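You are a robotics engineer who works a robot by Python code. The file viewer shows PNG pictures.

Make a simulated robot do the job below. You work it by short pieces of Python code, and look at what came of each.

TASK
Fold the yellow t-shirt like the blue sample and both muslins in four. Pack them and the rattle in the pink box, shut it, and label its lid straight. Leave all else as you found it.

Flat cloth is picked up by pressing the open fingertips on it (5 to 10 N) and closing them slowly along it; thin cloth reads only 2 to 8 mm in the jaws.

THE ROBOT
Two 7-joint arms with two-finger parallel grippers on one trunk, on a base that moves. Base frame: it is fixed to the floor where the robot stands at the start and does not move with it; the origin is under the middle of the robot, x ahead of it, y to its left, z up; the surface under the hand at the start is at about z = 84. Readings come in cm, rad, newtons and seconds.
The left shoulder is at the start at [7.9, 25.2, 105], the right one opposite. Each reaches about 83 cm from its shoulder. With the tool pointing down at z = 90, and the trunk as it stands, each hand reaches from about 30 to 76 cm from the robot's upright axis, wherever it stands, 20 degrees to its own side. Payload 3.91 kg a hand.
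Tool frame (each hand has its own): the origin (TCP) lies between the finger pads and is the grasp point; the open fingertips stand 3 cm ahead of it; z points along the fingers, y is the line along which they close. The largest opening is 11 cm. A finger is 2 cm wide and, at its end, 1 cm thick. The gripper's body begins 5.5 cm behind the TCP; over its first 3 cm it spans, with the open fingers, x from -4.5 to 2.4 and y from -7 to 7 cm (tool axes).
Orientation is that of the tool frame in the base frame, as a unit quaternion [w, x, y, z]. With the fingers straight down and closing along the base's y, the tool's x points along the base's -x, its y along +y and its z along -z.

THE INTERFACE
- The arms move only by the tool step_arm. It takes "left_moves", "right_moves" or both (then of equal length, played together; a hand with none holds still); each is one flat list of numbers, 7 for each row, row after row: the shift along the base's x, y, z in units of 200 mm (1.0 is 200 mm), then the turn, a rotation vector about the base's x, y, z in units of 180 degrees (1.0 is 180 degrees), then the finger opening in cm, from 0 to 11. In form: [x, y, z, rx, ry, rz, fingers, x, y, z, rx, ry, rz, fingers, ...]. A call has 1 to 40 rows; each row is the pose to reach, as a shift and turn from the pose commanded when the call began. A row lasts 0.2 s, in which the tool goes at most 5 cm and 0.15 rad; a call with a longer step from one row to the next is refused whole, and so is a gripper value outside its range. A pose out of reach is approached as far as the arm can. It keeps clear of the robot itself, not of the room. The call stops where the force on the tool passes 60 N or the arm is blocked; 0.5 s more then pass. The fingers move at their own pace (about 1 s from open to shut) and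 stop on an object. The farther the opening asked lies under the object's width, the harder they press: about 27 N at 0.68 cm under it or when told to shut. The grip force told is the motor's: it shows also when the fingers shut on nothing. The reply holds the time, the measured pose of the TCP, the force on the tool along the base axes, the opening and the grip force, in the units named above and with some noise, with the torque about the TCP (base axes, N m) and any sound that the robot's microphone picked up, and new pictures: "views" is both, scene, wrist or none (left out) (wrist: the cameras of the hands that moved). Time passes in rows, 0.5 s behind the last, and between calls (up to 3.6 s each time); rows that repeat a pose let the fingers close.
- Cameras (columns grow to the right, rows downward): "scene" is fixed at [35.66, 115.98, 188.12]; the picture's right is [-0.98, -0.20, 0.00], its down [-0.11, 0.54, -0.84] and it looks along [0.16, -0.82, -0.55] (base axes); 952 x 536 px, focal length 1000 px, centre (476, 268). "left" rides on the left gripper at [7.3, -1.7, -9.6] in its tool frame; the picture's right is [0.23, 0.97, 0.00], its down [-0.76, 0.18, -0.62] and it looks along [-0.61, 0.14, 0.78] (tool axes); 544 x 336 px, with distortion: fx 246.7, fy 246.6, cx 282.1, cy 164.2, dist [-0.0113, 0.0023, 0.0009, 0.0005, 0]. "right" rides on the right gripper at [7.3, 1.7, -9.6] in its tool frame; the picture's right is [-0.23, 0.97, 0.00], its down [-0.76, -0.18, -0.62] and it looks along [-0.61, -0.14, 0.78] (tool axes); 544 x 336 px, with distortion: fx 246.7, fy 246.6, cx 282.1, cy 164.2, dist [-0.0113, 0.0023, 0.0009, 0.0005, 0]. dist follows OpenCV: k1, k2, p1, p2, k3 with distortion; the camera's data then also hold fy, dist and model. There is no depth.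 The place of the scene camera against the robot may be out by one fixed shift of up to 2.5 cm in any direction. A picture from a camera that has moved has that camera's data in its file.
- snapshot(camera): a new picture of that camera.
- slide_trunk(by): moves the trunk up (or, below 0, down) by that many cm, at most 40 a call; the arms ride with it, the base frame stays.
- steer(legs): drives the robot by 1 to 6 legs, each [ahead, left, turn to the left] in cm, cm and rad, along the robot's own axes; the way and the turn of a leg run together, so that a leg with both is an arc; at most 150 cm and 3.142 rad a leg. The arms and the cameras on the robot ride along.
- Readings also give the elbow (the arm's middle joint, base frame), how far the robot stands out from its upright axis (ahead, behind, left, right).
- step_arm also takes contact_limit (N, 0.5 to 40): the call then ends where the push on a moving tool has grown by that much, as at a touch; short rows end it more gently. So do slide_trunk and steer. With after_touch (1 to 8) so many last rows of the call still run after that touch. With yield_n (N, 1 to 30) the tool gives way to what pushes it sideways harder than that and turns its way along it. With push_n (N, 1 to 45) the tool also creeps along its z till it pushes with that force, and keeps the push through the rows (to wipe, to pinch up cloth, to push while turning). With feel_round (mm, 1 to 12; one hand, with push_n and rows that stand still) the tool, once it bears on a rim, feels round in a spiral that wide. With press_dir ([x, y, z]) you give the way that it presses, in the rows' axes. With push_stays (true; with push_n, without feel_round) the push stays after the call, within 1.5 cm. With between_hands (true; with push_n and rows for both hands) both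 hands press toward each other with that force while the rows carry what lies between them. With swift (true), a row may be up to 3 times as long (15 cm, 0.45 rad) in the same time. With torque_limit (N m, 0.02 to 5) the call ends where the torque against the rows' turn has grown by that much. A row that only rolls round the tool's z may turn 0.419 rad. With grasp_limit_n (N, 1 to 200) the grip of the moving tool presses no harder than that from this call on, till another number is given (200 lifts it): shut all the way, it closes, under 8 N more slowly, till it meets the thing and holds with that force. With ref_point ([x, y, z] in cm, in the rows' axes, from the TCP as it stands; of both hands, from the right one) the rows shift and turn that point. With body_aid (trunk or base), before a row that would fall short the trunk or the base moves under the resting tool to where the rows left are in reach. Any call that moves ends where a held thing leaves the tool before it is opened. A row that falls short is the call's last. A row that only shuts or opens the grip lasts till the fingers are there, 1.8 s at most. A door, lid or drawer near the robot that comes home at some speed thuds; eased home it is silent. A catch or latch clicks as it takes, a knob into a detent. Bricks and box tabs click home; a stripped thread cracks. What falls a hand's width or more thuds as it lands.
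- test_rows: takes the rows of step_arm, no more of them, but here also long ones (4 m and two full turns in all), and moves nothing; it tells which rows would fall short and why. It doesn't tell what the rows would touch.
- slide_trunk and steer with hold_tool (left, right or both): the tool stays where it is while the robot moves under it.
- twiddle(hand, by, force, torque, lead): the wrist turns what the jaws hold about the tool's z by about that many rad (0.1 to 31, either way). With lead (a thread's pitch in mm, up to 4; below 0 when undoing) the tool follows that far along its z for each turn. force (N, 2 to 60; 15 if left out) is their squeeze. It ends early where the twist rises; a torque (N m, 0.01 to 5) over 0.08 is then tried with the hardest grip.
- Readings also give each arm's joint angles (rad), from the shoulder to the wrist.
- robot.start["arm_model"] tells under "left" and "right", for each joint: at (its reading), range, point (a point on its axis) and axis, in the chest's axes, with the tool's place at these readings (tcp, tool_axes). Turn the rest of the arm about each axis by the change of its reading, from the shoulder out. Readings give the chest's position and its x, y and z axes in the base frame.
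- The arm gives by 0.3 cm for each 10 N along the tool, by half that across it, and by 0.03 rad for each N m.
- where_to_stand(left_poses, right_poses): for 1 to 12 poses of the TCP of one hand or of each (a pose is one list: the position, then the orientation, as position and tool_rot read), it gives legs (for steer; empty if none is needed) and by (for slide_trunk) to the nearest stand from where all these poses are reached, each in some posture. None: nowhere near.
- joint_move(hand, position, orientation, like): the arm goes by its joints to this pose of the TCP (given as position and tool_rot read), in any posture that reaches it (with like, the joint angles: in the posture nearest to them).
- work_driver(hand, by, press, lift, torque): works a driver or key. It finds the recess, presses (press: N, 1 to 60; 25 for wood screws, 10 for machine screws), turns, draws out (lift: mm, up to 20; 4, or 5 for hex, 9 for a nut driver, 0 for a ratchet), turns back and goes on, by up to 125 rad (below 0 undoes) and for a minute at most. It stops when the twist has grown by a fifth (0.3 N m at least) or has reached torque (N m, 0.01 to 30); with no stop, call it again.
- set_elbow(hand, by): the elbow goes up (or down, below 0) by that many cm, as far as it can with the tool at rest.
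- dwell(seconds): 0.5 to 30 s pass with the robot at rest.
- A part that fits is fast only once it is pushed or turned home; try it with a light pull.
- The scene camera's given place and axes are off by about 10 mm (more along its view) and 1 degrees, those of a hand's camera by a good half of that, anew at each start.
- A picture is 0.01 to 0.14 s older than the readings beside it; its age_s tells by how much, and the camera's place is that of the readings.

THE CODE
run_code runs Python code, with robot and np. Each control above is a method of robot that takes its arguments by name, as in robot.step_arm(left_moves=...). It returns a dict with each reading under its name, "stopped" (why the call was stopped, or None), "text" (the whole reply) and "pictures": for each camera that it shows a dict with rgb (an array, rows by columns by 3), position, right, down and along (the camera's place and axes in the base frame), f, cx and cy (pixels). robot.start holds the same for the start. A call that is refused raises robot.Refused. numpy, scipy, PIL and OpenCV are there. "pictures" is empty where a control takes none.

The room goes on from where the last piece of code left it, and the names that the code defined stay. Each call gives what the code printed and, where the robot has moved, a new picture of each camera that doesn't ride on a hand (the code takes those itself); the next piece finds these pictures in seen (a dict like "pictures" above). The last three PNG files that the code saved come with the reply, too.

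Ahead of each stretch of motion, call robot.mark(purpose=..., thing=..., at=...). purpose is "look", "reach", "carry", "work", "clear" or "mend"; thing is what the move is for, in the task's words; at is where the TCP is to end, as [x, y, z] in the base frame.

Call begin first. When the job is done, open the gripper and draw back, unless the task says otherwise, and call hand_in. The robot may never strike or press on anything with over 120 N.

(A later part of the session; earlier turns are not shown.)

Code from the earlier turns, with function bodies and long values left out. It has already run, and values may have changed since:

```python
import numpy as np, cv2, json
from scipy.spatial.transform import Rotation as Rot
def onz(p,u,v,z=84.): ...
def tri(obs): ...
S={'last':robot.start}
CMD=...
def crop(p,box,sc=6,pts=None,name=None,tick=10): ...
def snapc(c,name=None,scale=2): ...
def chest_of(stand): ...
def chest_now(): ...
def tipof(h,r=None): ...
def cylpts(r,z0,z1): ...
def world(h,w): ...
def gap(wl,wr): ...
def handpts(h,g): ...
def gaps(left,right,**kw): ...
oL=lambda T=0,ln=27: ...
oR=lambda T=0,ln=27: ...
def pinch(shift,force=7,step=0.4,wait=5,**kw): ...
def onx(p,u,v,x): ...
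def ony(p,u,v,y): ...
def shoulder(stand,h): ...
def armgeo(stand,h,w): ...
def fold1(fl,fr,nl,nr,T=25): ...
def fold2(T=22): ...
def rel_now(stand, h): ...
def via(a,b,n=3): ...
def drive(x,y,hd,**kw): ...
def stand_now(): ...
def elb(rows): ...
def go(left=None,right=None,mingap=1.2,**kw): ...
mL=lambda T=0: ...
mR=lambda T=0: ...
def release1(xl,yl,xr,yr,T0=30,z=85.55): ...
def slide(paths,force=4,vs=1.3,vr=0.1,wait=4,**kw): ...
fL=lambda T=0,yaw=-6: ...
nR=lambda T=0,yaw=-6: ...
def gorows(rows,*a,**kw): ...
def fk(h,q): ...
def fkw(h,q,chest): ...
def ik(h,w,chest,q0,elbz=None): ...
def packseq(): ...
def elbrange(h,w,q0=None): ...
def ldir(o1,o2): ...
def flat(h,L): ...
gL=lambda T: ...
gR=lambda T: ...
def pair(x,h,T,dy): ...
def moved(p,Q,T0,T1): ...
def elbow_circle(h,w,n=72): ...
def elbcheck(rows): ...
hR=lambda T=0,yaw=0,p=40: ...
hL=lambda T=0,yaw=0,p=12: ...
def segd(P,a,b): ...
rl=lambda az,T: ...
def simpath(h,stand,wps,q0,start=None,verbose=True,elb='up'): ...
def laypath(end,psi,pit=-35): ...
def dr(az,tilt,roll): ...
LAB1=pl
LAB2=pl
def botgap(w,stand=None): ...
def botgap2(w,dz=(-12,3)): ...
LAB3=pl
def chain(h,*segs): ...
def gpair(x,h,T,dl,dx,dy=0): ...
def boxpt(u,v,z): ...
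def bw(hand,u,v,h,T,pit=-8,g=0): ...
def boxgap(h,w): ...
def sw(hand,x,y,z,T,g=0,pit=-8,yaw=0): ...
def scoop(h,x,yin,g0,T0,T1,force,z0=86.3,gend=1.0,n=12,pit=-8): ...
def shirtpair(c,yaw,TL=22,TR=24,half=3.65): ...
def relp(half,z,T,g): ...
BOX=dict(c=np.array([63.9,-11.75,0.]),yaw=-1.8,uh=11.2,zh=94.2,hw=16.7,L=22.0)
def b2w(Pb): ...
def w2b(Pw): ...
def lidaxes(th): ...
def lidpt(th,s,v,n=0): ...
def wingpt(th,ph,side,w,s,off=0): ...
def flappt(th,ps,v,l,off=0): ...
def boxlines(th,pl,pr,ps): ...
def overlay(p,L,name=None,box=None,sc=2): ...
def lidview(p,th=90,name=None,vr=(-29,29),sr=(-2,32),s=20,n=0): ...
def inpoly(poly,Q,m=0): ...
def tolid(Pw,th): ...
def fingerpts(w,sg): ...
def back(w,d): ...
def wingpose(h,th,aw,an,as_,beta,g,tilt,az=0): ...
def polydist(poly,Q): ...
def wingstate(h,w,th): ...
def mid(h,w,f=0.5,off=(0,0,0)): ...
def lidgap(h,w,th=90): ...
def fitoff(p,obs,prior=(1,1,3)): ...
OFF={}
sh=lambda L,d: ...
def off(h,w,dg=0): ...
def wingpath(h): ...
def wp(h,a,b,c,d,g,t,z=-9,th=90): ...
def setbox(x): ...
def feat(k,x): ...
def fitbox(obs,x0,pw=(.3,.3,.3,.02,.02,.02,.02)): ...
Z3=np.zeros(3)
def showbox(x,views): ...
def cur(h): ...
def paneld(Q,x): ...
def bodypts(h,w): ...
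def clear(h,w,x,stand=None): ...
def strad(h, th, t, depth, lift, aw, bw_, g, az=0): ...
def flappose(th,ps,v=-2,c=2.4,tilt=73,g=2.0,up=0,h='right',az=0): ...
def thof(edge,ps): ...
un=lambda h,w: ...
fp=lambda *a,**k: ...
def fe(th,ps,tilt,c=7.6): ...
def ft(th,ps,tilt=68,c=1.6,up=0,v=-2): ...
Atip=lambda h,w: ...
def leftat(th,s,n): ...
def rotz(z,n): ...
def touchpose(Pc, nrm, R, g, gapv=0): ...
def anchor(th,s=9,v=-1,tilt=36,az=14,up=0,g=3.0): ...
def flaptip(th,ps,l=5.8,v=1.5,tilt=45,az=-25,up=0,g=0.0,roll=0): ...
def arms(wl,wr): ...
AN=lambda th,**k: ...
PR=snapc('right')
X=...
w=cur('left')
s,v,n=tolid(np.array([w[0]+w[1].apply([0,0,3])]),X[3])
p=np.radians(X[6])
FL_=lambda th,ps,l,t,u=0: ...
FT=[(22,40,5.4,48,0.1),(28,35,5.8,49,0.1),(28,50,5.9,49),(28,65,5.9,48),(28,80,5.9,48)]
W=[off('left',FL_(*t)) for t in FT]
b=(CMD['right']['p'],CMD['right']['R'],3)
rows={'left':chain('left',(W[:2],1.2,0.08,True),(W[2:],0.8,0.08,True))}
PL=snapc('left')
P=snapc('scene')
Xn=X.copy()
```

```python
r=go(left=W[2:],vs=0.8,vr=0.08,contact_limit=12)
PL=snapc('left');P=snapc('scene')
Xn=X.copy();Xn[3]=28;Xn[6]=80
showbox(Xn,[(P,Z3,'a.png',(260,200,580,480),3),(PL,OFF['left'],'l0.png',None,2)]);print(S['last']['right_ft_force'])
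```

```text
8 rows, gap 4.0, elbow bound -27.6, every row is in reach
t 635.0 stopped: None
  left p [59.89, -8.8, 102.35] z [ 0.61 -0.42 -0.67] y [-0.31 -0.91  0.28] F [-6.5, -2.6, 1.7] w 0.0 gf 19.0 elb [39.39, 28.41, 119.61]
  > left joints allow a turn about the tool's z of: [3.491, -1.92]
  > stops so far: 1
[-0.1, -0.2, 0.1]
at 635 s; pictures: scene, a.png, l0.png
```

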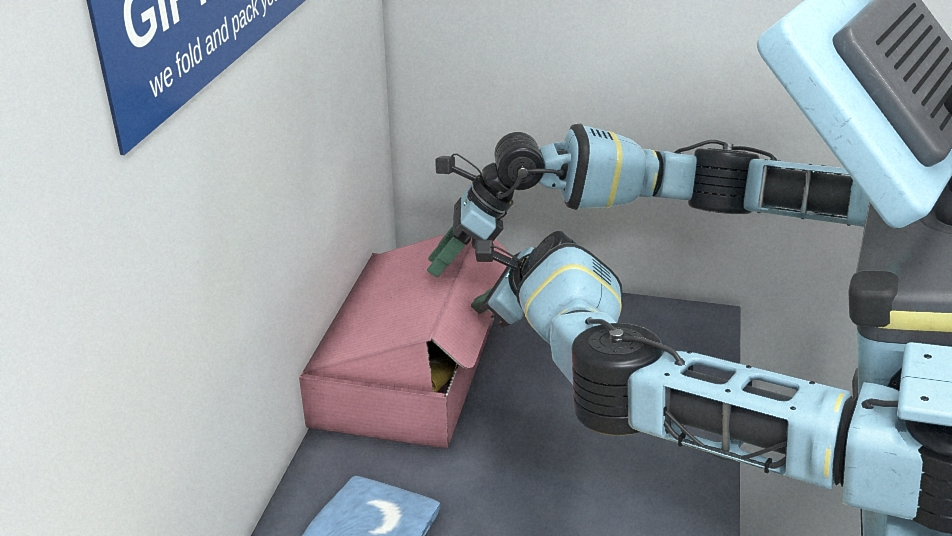

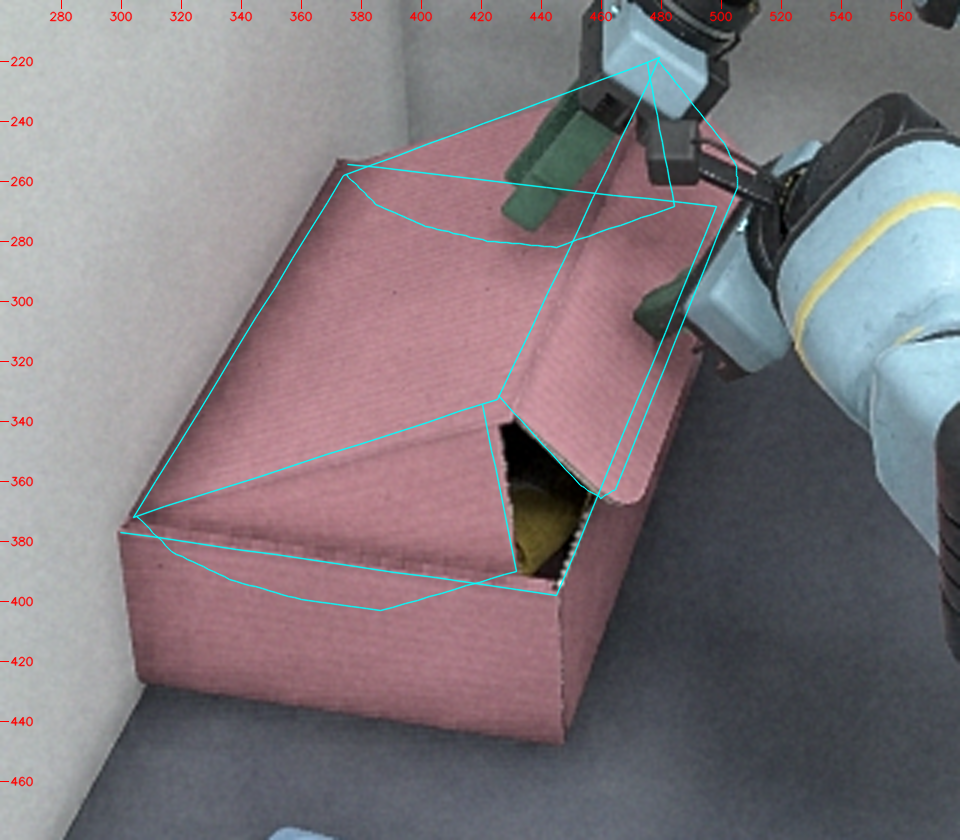

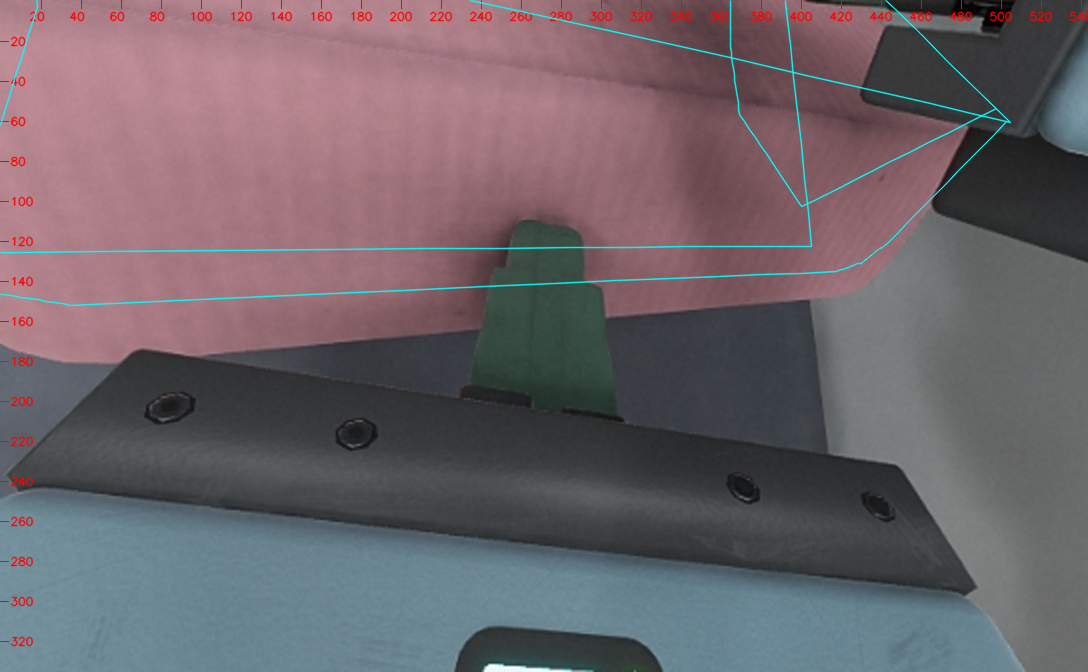

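```python
def tiponflap(X):
    w=cur('left');s,v,n=tolid(np.array([w[0]+w[1].apply([0,0,3])]),X[3]);p=np.radians(X[6]);return np.round([v[0],((s-22.15)*np.cos(p)+n*np.sin(p))[0],((s-22.15)*np.sin(p)-n*np.cos(p))[0]],2)
X=fitbox([(P,Z3,1,[(('b',-11.3,18,94.2),(446,396.5)),(('b',11.4,18,94.2),(299.5,376.5)),(('l',22.15,16.7),(430.5,339.5)),(('b',11.4,-18,94.2),(372,253)),(('f',14.2,8.15),(474,364))])],[75,-13.2,-2,24.5,88,88,71])
print(tiponflap(X))
showbox(X,[(P,Z3,'a.png',(260,200,580,480),3),(PL,OFF['left'],'l0.png',None,2)])
print(np.round(off('left',FL_(X[3],X[6],tiponflap(X)[1],48))[0],2),S['last']['left_position'])
```

```text
[ 75.1 -13.4  -1.7  24.3  88.   88.   68.6] [[-0.3, -0.5], [0.1, 0.1], [-0.3, -0.7], [0.0, 0.6], [0.5, 0.7]]
[3.25 4.97 0.84]
[ 60.06  -9.11 102.15] [59.89, -8.8, 102.35]
at 635 s; pictures: a.png, l0.png
```

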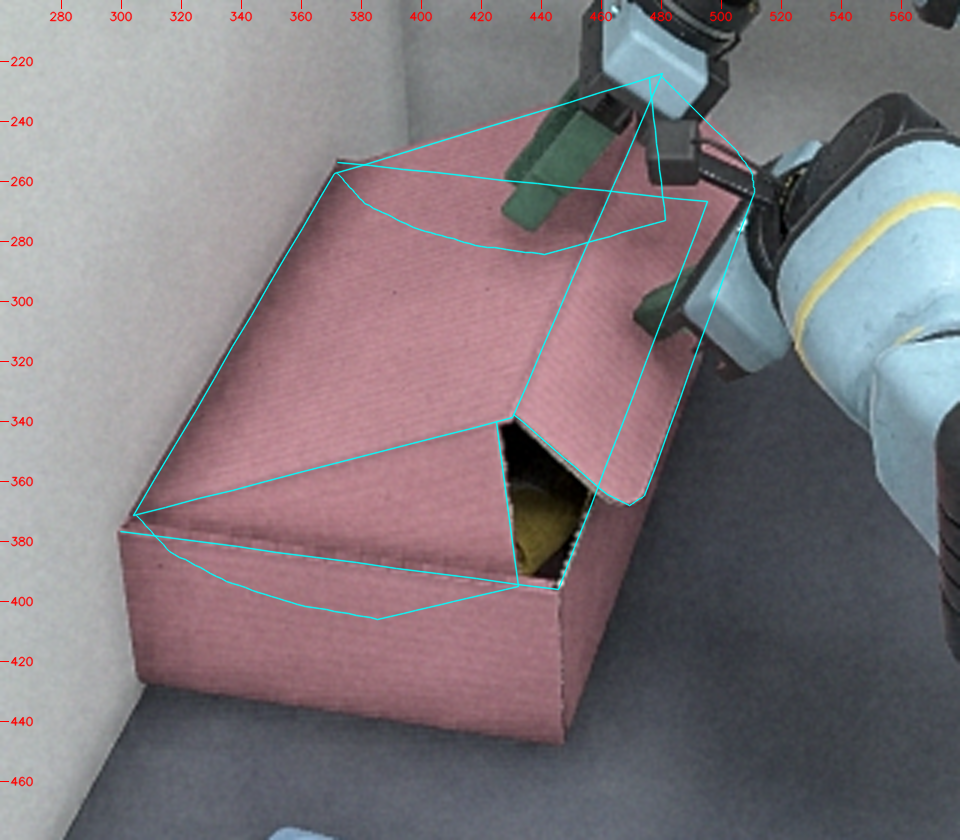

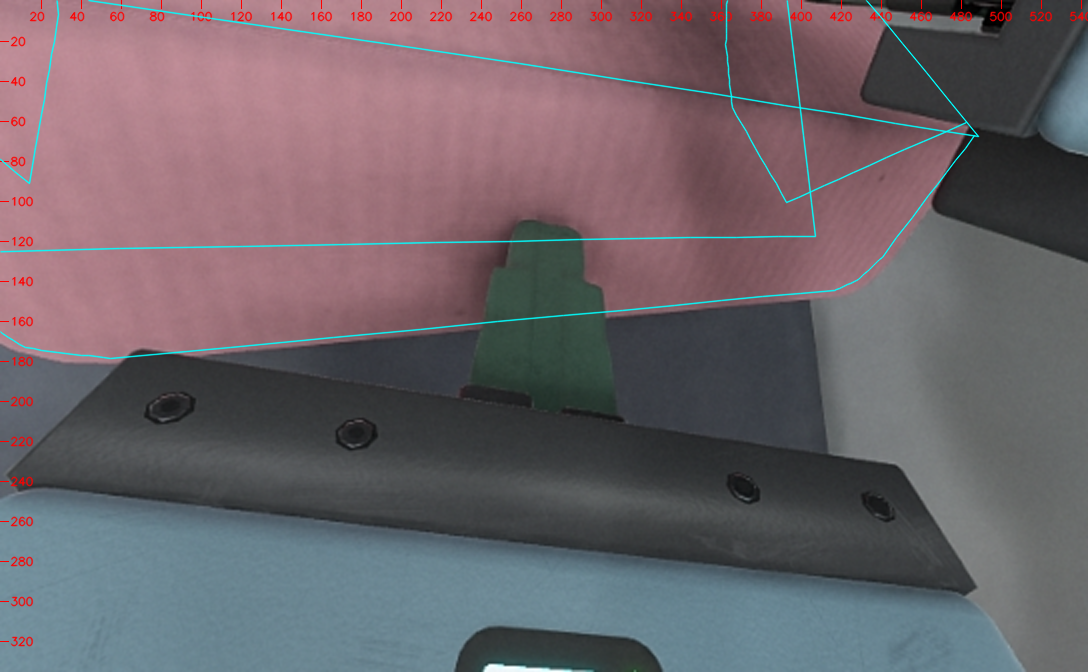

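```python
W=[off('left',FL_(*t)) for t in((24.8,82,4.9,48),(25.5,94,4.85,48),(26,104.5,4.8,48))]
print([np.round(w[0],1).tolist() for w in W])
r=go(left=W,vs=0.6,vr=0.08,contact_limit=14)
PL=snapc('left');P=snapc('scene')
Xn=X.copy();Xn[3]=26;Xn[6]=104.5
showbox(Xn,[(P,Z3,'a.png',(380,280,520,460),6),(PL,OFF['left'],'l0.png',None,2)]);crop(P,(400,310,480,410),10,name='b.png');
```

```text
[[60.8, -9.1, 101.7], [61.6, -9.2, 101.5], [62.3, -9.2, 101.3]]
6 rows, gap 2.5, elbow bound -27.6, every row is in reach
t 636.6 stopped: None
  left p [62.11, -9.25, 101.37] z [ 0.62 -0.41 -0.67] y [-0.29 -0.91  0.29] F [-5.6, -0.5, 0.6] w 0.0 gf 17.9 elb [38.5, 26.6, 118.92]
  > left joints allow a turn about the tool's z of: [4.363, -1.92]
  > stops so far: 1
at 637 s; pictures: scene, a.png, l0.png, b.png
```

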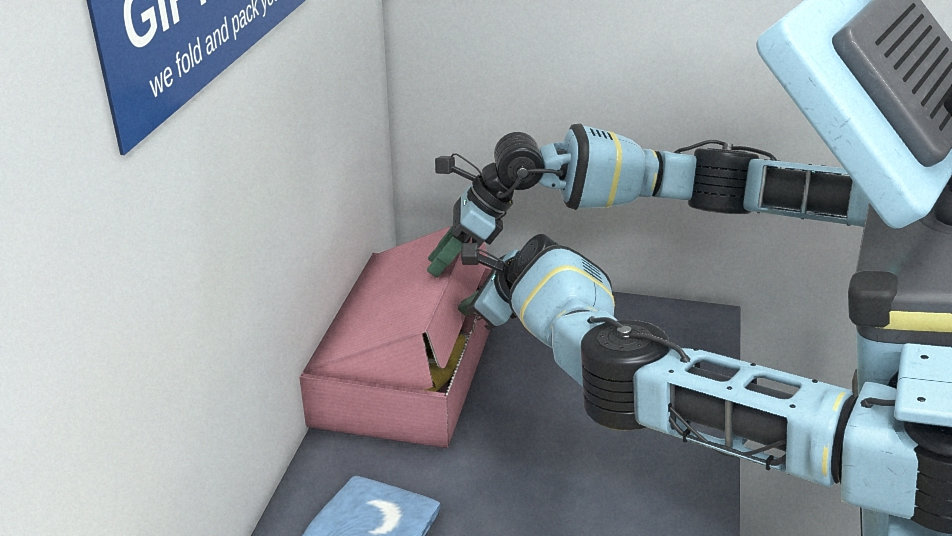

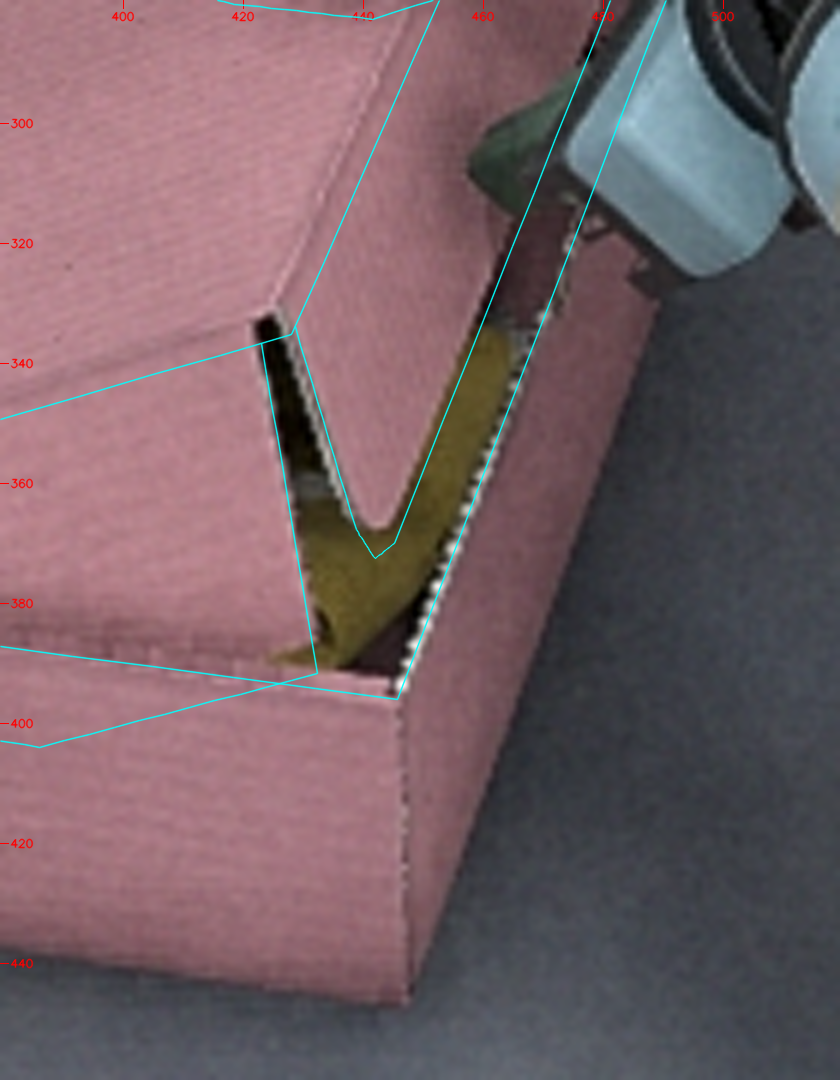

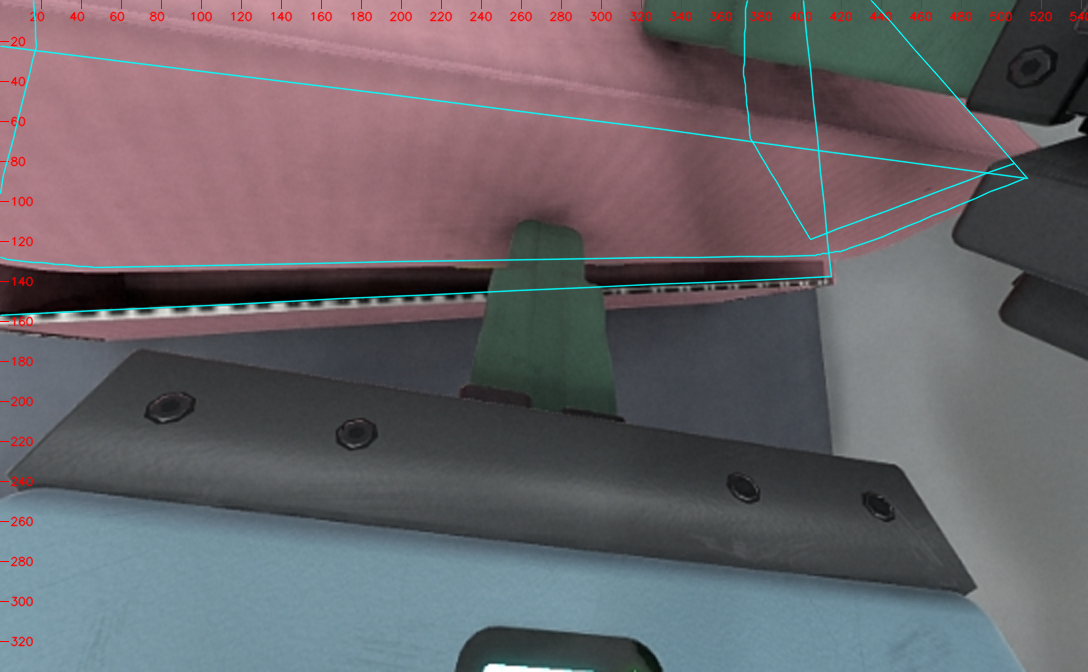

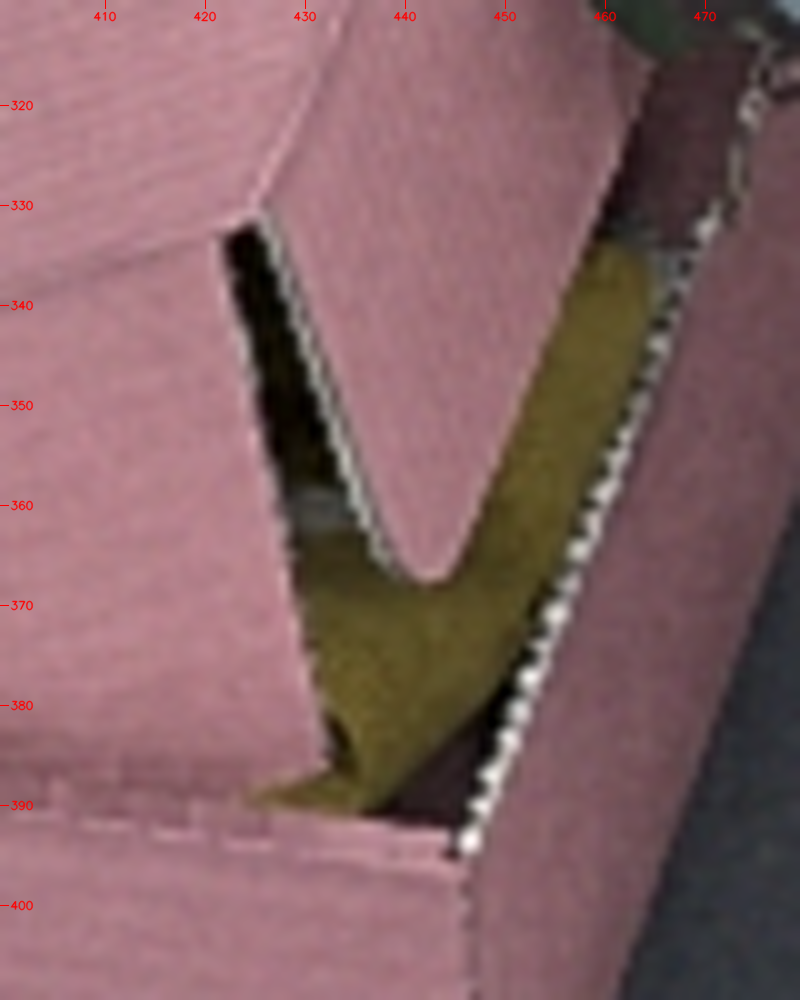

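```python
X[3]=28;X[6]=104.5;print(tiponflap(X))
cl=dict(CMD['left']);cr=dict(CMD['right'])
H=lidpt(0,0,0);ax=Rot.from_euler('z',BOX['yaw'],degrees=True).apply([0,1,0])
def about(Pt,dth): return H+Rot.from_rotvec(ax*np.radians(dth)).apply(Pt-H)
tl=cl['p']+cl['R'].apply([0,0,3])-OFF['left'];print(np.round(tl,1),np.round(about(tl,-9.6),1))
tr=cr['p']+cr['R'].apply([0,0,3])-OFF['right'];print('right tip',np.round(np.array(tolid(np.array([tr]),28)).ravel(),2))
AN2=lambda th,s=17.3,up=0,tilt=34:(lambda w:(w[0]+[0,0.4,-0.15],w[1],w[2]))(anchor(th,s=s,v=-2.0,tilt=tilt,az=20,up=up))
n=8;f=0.5-0.5*np.cos(np.pi*np.arange(1,n+1)/n)
Ll=[(cl['p']+about(tl,-9.6*u)-tl,cl['R'],0.0) for u in f]
e=AN2(18.4,up=0.05,tilt=38);Lr=[(cr['p']+(e[0]-cr['p'])*u,Rot.from_rotvec((e[1]*cr['R'].inv()).as_rotvec()*u)*cr['R'],3.0) for u in f]
print([round(gap(a,b),1) for a,b in zip(Ll,Lr)],clear('left',un('left',Ll[-1]),(18.4,88,88,104.5)),np.round(e[0]-cr['p'],1))
robot.mark(purpose='work',thing="pink box, lid",at=[float(x) for x in Ll[-1][0]])
r=gorows({'left':Ll,'right':Lr},contact_limit=10)
PL=snapc('left');P=snapc('scene')
Xn=X.copy();Xn[3]=18.4
showbox(Xn,[(P,Z3,'a.png',(380,280,520,460),6),(PL,OFF['left'],'l0.png',None,2)])
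```

```text
[2.89 5.59 1.26]
[ 64.5 -10.1  99.4] [ 64.  -10.1  95.7]
right tip [18.81 -0.96 -1.35]
[np.float64(2.5), np.float64(2.7), np.float64(2.9), np.float64(3.1), np.float64(3.3), np.float64(3.5), np.float64(3.6), np.float64(3.6)] A[flap 0.5 rim 1.1] B[flap 0.2 rim 0.8] body[] y4.8 x65.0 d58.8 eb9.3 [-0.1 -1.  -3.4]
8 rows, gap 2.5, elbow bound -27.8, every row is in reach
t 639.0 stopped: None
  left p [61.62, -9.12, 97.51] z [ 0.62 -0.41 -0.67] y [-0.29 -0.91  0.29] F [-4.6, -0.2, -0.4] w 0.0 gf 18.6 elb [37.79, 26.28, 116.8]
  right p [68.35, -15.41, 102.88] z [ 0.58  0.19 -0.79] y [ 0.21 -0.97 -0.08] F [0.6, 0.1, 1.8] w 3.15 gf 0.0 elb [26.81, -23.59, 116.3]
  > left joints allow a turn about the tool's z of: [3.316, -1.92]
  > right joints allow a turn about the tool's z of: [3.142, -2.967]
  > stops so far: 1
at 639 s; pictures: scene, a.png, l0.png
```

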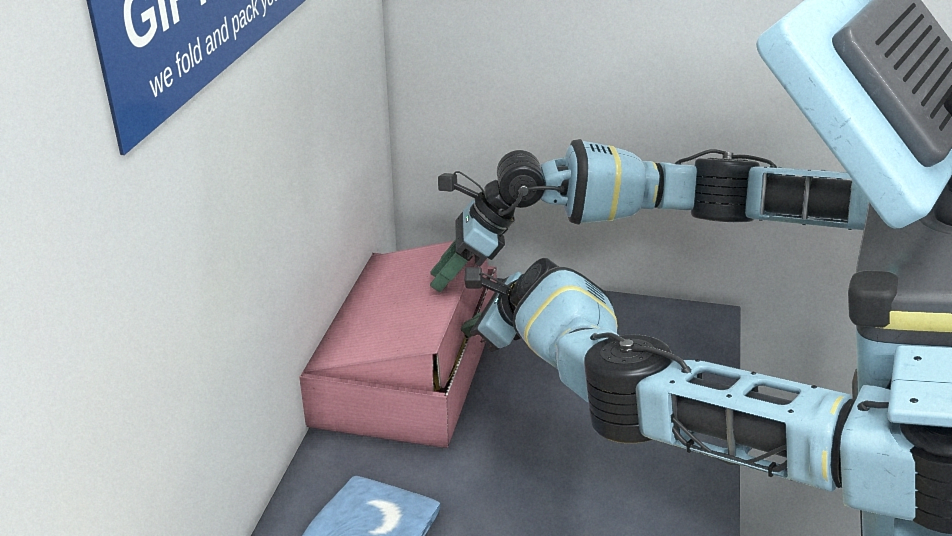

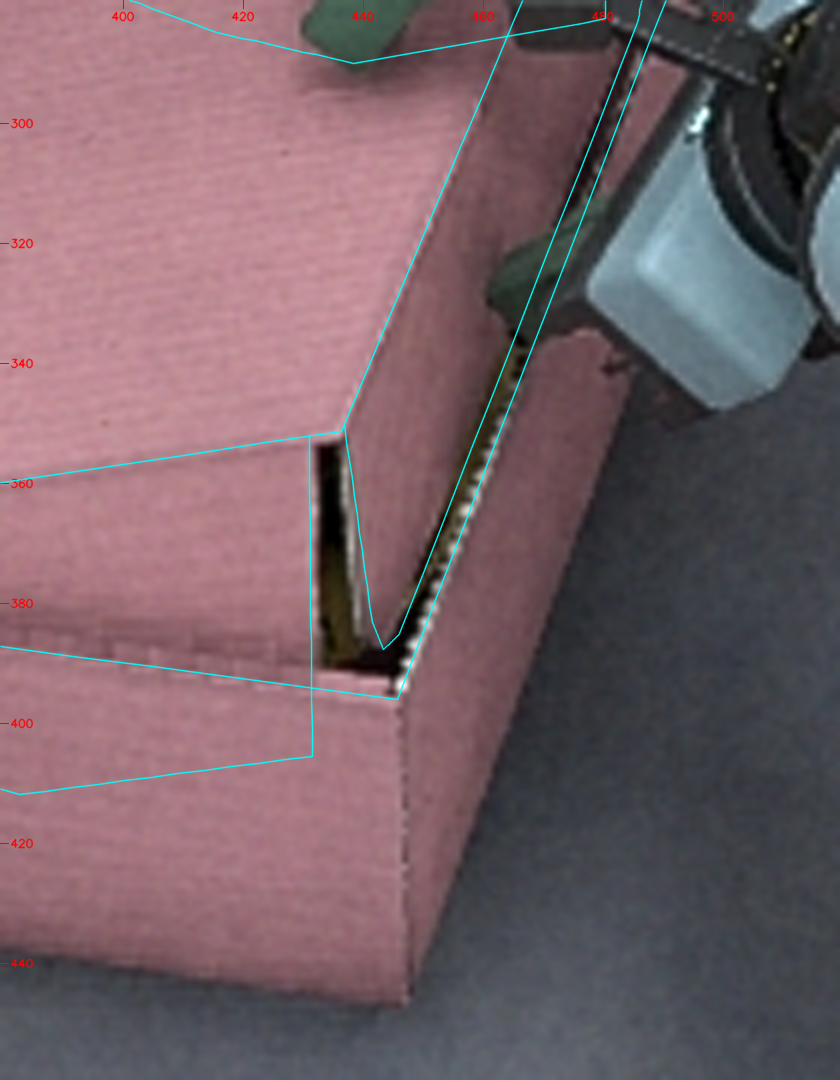

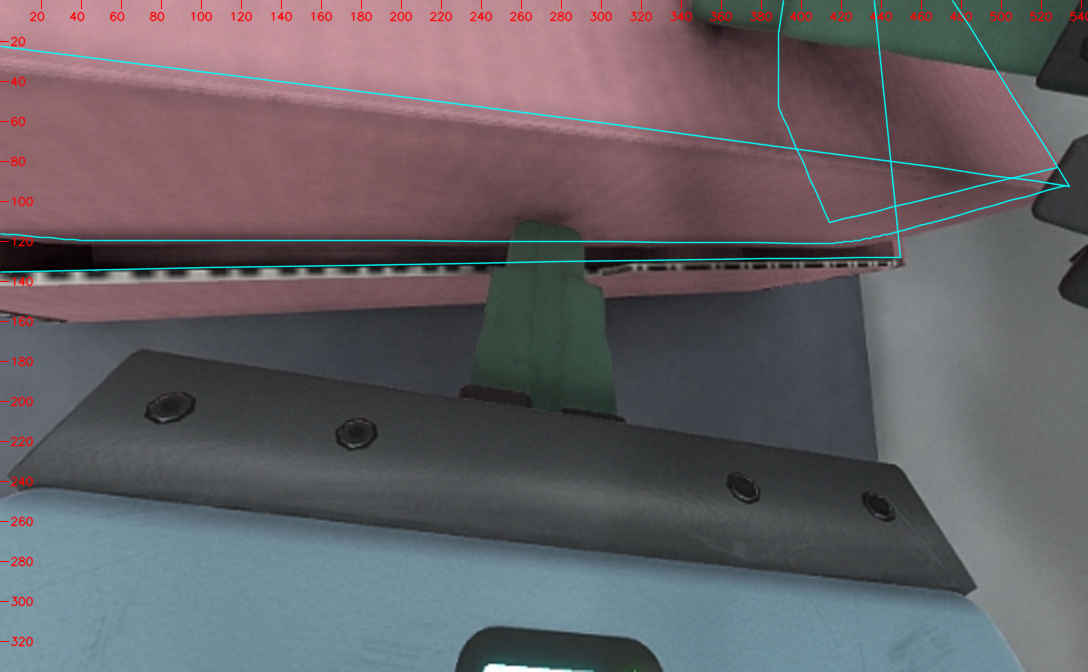

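```python
cl=dict(CMD['left']);cr=dict(CMD['right'])
d0=cr['p']-AN2(18.0,tilt=38)[0];print(np.round(d0,2))
TH=[17,15.5,14,12,10,8,6,4.2,2.6,1.3,0.3,-0.5,-1.2]
Lr=[(AN2(t,tilt=38-6*(18-t)/19)[0]+d0,AN2(t,tilt=38-6*(18-t)/19)[1],3.0) for t in TH]
u=[0,0,0.06,0.16,0.3,0.45,0.6,0.72,0.83,0.91,0.96,0.99,1]
Ll=[(cl['p']+np.array([-6.5,3.5,2.5])*k+np.array([-0.6,0,-0.5])*np.sin(np.pi*min(1,2*k)),cl['R'],0.0+2*k*(k>0.5)) for k in u]
print([round(gap(a,b),1) for a,b in zip(Ll,Lr)],min(arms(a,b) for a,b in zip(Ll,Lr)),[np.round(b[0],1).tolist() for b in Lr[::4]])
robot.mark(purpose='work',thing="pink box, lid pressed shut",at=[float(x) for x in Lr[-2][0]])
r=gorows({'left':Ll,'right':Lr},contact_limit=14)
PL=snapc('left','l0.png');P=snapc('scene');PR=snapc('right')
Xn=X.copy();Xn[3]=0;Xn[6]=90
showbox(Xn,[(P,Z3,'a.png',(280,230,520,460),4)]);print(tipof('right'))
```

```text
[ 0.06 -0.    0.16]
[np.float64(3.5), np.float64(3.3), np.float64(3.5), np.float64(3.9), np.float64(4.3), np.float64(4.3), np.float64(4.4), np.float64(4.6), np.float64(4.6), np.float64(4.7), np.float64(4.8), np.float64(4.9), np.float64(4.9)] 12.4 [[68.3, -15.4, 102.6], [67.8, -15.4, 100.5], [67.5, -15.3, 98.2], [67.5, -15.3, 97.1]]
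13 rows, gap 3.3, elbow bound -27.8, every row is in reach
t 643.2 stopped: None
  left p [55.36, -5.68, 100.12] z [ 0.62 -0.41 -0.67] y [-0.29 -0.91  0.29] F [0.1, -0.3, -0.8] w 2.0 gf 0.1 elb [40.49, 32.2, 118.5]
  right p [67.48, -15.29, 97.13] z [ 0.5   0.17 -0.85] y [ 0.32 -0.95  0.01] F [-0.8, -0.1, 2.0] w 3.15 gf 0.0 elb [27.3, -21.7, 115.02]
  > left joints allow a turn about the tool's z of: [2.618, -1.745]
  > right joints allow a turn about the tool's z of: [3.316, -2.793]
  > stops so far: 1
[ 68.98892853 -14.79443449  94.58489695]
at 643 s; pictures: scene, l0.png, a.png
```

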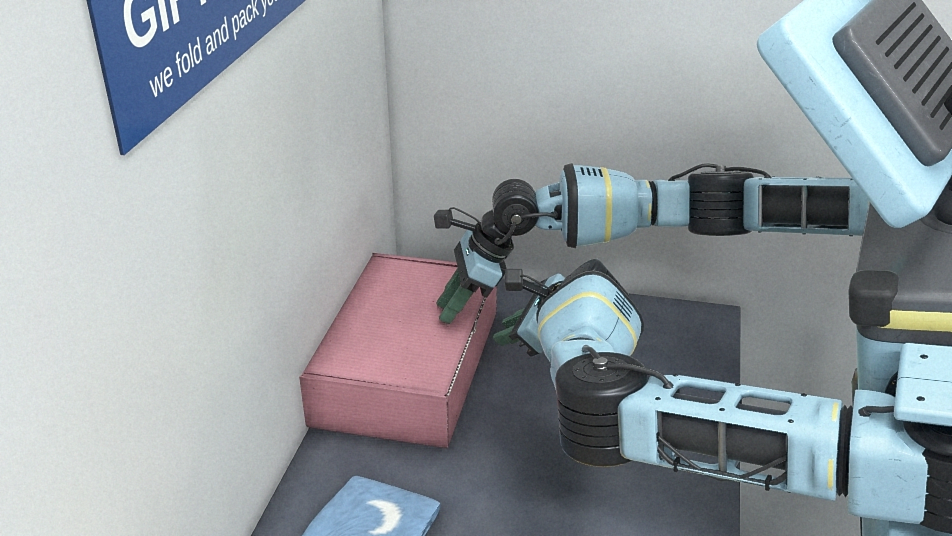

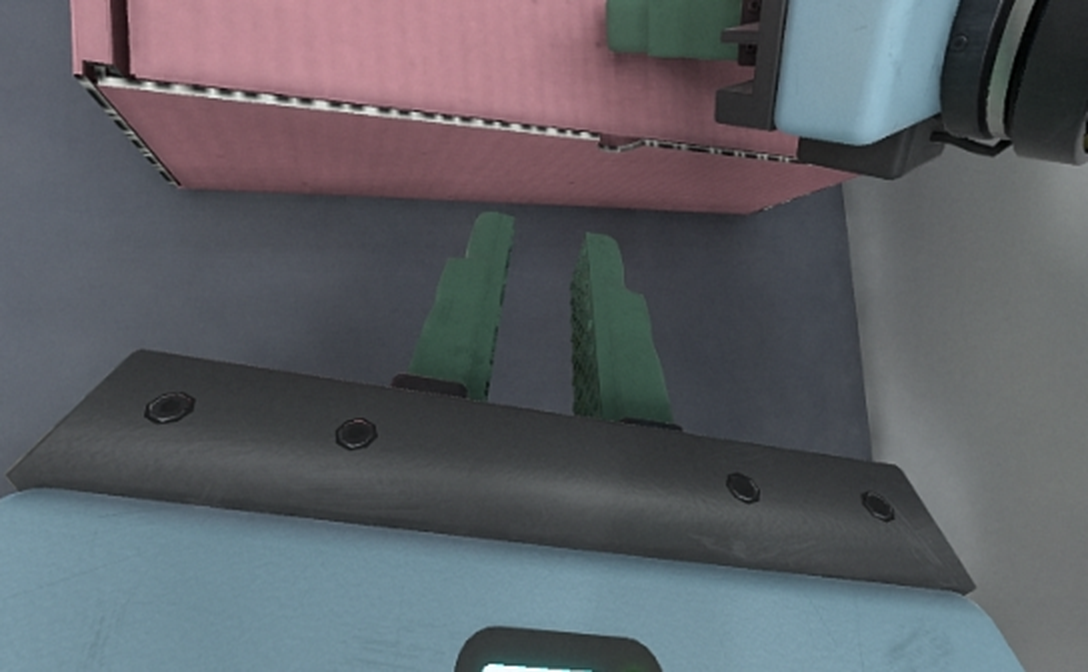

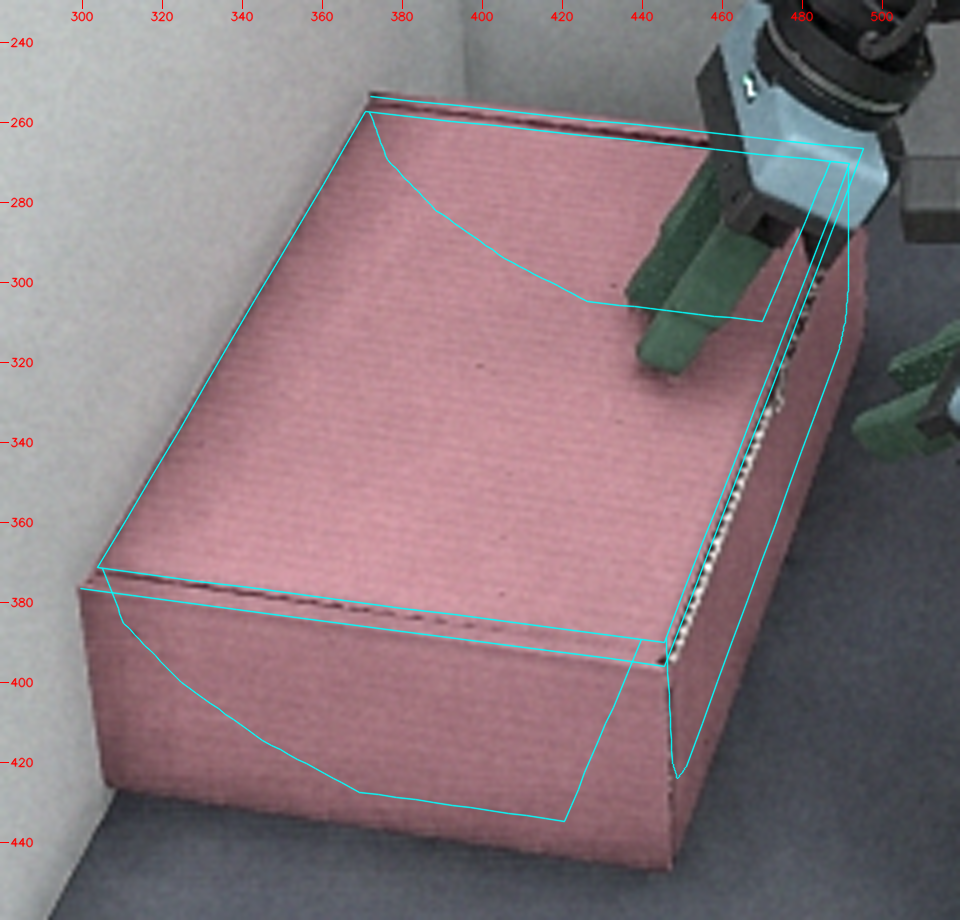

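```python
crop(LAB1,(135,35,275,145),8,name='a.png');crop(LAB3,(250,0,390,60),8,name='b.png')
print(tri([(LAB1,250,80),(LAB2,248,72),(LAB3,323,32.5)]))
```

```text
(array([65.06820503, 44.35553333, 91.72415997]), [array([ 0.6, -0.5]), array([ 0.2, -0.3]), array([-0.2, -2.2])])
at 643 s; pictures: a.png, b.png
```

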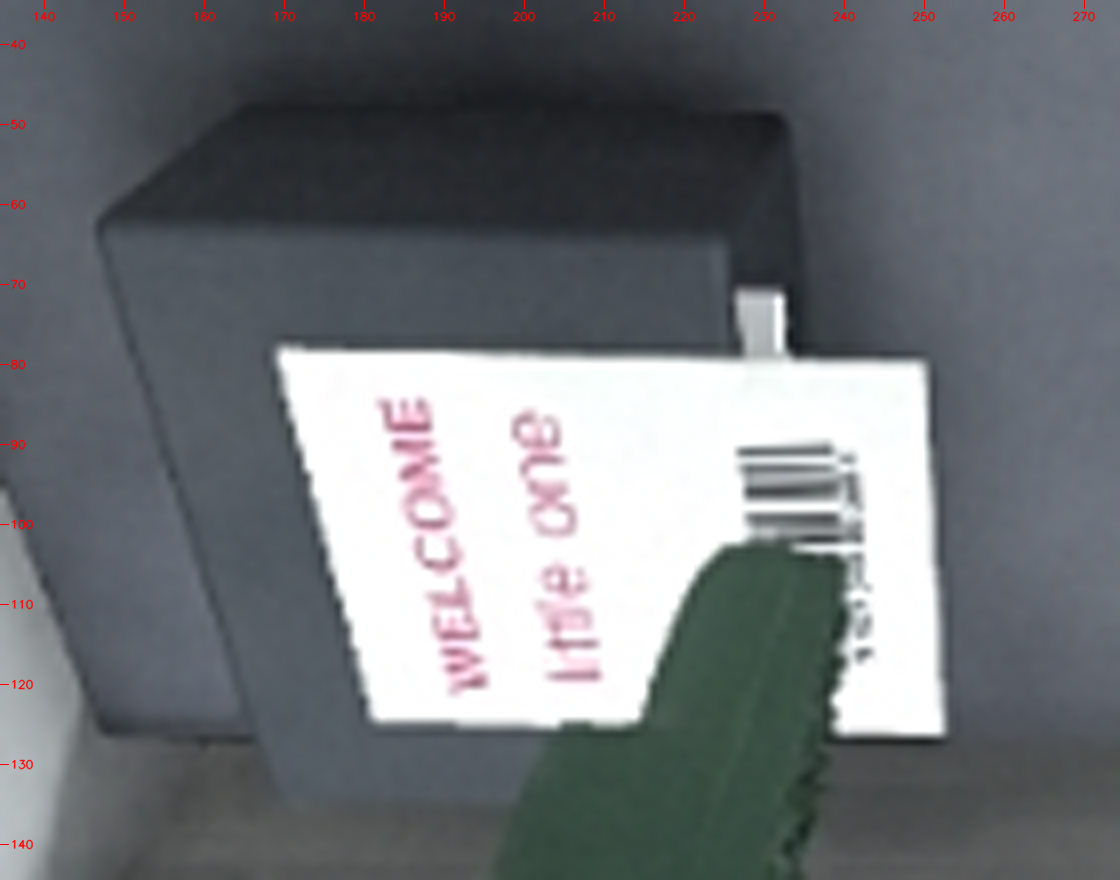

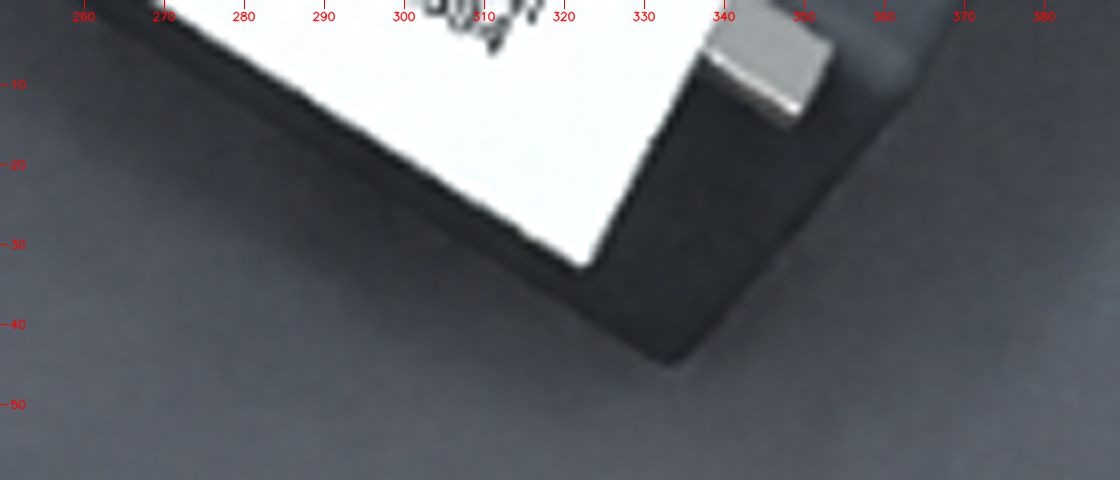

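```python
print('bar corner',tri([(LAB1,232.5,70.5),(LAB3,349,13.5)]))
print('block top near corner',tri([(LAB1,225.5,64),(LAB3,363,10)]))
print('block foot',tri([(LAB1,233,48.5),(LAB3,333,45)]),onz(LAB1,233,48.5,84.25),onz(LAB3,333,45,84.25))
for z in(91.7,92.2):
    print(z,[np.round(onz(LAB1,u,v,z),1).tolist() for u,v in((250,79.7),(252.5,126.5),(181,124.5),(169,77.7))],np.round(onz(LAB3,323,32.7,z),1),np.round(onz(LAB3,268.5,0,z),1))
```

```text
bar corner (array([67.41089606, 43.06397232, 91.4996833 ]), [array([ 0.4, -0.4]), array([-0.1, -1.1])])
block top near corner (array([68.22892942, 42.16613351, 91.48369827]), [array([ 0.4, -0.5]), array([-0. , -1.2])])
block foot (array([68.30459352, 42.11156368, 84.21959624]), [array([ 0.6, -0.6]), array([-0.1, -1.3])]) [68.4086646  42.18737169 84.25      ] [68.16771359 42.0486089  84.25      ]
91.7 [[65.2, 44.4, 91.7], [65.6, 52.0, 91.7], [77.0, 51.4, 91.7], [76.5, 43.8, 91.7]] [64.9 44.3 91.7] [65.1 49.  91.7]
92.2 [[65.1, 44.2, 92.2], [65.5, 51.7, 92.2], [76.7, 51.1, 92.2], [76.3, 43.7, 92.2]] [64.7 44.3 92.2] [64.8 48.9 92.2]
at 643 s; pictures: none, as the robot has not moved
```

```python
LABEL=dict(near=np.array([65.25,48.2,91.7]),yaw=-3.0)
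def pinchpose(P0,az,tilt,g,beta=-90,depth=1.5):
    R=dr(az,tilt,180+beta);a=Rot.from_euler('z',az,degrees=True).apply([1,0,0]);return (P0+a*depth-3*R.apply([0,0,1]),R,g)
def solve(h,w,stand,q0,elbz):
    q,e,el=ik(h,w,chest_of(stand),np.array(q0,float),elbz);return q,e,el
print(chest_now()[0],chest_of(stand_now())[0],stand_now())
for stand in((3,12,-20,124.6),(4,12,-15,124.6),stand_now()):
    print(stand)
    for nm,w in(('pre',back(pinchpose(LABEL['near'],-3,72,3),6)),('pick',pinchpose(LABEL['near'],-3,72,3)),('mid',pinchpose(np.array([58,20,104.]),-3,70,0)),('place',pinchpose(np.array([58.2,-11.6,97.]),-1.8,68,0))):
        for ez in(105,118):
            q,e,el=solve('left',w,stand,[1.4,0.6,-1.3,1.6,0.3,-0.8,0],ez);print('  ',nm,ez,np.round(q,2),'e%.1f'%e,np.round(el),np.round(armgeo(stand,'left',w)[0]))
```

```text
[  1.52  16.87 124.56] [  3.67491063  15.97779622 124.56      ] (1.59, 16.42, np.float64(-11.974817918234205), 124.56)
(3, 12, -20, 124.6)
   pre 105 [ 2.02  1.7  -2.57  2.09 -0.72 -0.85  0.65] e0.0 [ 25.  66. 121.] 37.0
   pre 118 [ 2.02  1.7  -2.57  2.09 -0.72 -0.85  0.65] e0.0 [ 25.  66. 121.] 37.0
   pick 105 [-0.18  0.91  0.17  1.89 -0.27 -0.47 -0.3 ] e0.0 [ 18.  62. 105.] 42.0
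   pick 118 [ 0.04  1.45 -0.49  1.89 -0.66 -0.75  0.62] e0.0 [ 28.  65. 118.] 42.0
   mid 105 [ 0.88  0.84 -0.96  2.37 -0.23 -1.64 -0.26] e0.0 [ 37.  51. 105.] 30.0
   mid 118 [ 1.62  0.94 -1.78  2.37 -0.02 -1.7   0.24] e0.0 [ 44.  51. 118.] 30.0
   place 105 [ 1.23 -0.08 -1.33  1.3  -0.31 -1.62 -0.05] e0.0 [ 39.  20. 105.] 55.0
   place 118 [ 1.72 -0.13 -1.99  1.3   0.39 -1.6   0.47] e0.0 [ 43.  17. 118.] 55.0
(4, 12, -15, 124.6)
   pre 105 [-0.28  0.88  0.21  2.08 -0.23 -0.51 -0.4 ] e0.0 [ 13.  63. 105.] 38.0
   pre 118 [-0.36  1.42 -0.09  2.08 -0.65 -0.78  0.49] e0.0 [ 22.  67. 118.] 38.0
   pick 105 [-0.01  0.97 -0.03  1.87 -0.29 -0.49 -0.27] e0.0 [ 19.  62. 105.] 43.0
   pick 118 [ 0.98  1.41 -1.43  1.87 -0.63 -0.77  0.62] e0.0 [ 28.  65. 118.] 43.0
   mid 105 [ 0.99  0.76 -1.08  2.33 -0.22 -1.63 -0.26] e0.0 [ 37.  51. 105.] 31.0
   mid 118 [ 1.65  0.83 -1.8   2.33 -0.   -1.69  0.23] e0.0 [ 43.  51. 118.] 31.0
   place 105 [ 1.21 -0.19 -1.34  1.23 -0.34 -1.57 -0.08] e0.0 [ 37.  20. 105.] 56.0
   place 118 [ 1.72 -0.24 -2.01  1.23  0.41 -1.55  0.45] e0.0 [ 42.  17. 118.] 56.0
(1.59, 16.42, np.float64(-11.974817918234205), 124.56)
   pre 105 [ 0.08  0.99 -0.2   2.03 -0.31 -0.67 -0.26] e0.0 [ 15.  67. 105.] 39.0
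   pre 118 [ 1.25  1.36 -1.69  2.03 -0.52 -0.91  0.48] e0.0 [ 25.  70. 118.] 39.0
   pick 105 [ 0.39  0.99 -0.46  1.81 -0.32 -0.62 -0.18] e0.0 [ 21.  66. 105.] 44.0
   pick 118 [ 1.52  1.21 -1.96  1.81 -0.5  -0.86  0.6 ] e0.0 [ 30.  67. 118.] 44.0
   mid 105 [ 1.13  0.58 -1.17  2.13 -0.2  -1.61 -0.27] e0.0 [ 36.  51. 105.] 36.0
   mid 118 [ 1.68  0.62 -1.78  2.13  0.07 -1.64  0.22] e0.0 [ 42.  51. 118.] 36.0
   place 105 [ 1.39 -0.4  -1.53  0.83 -0.1  -1.38  0.07] e0.5 [ 33.  19. 111.] 62.0
   place 118 [ 1.44 -0.4  -1.62  0.83 -0.01 -1.38  0.11] e0.5 [ 34.  19. 112.] 62.0
at 643 s; pictures: none, as the robot has not moved
```

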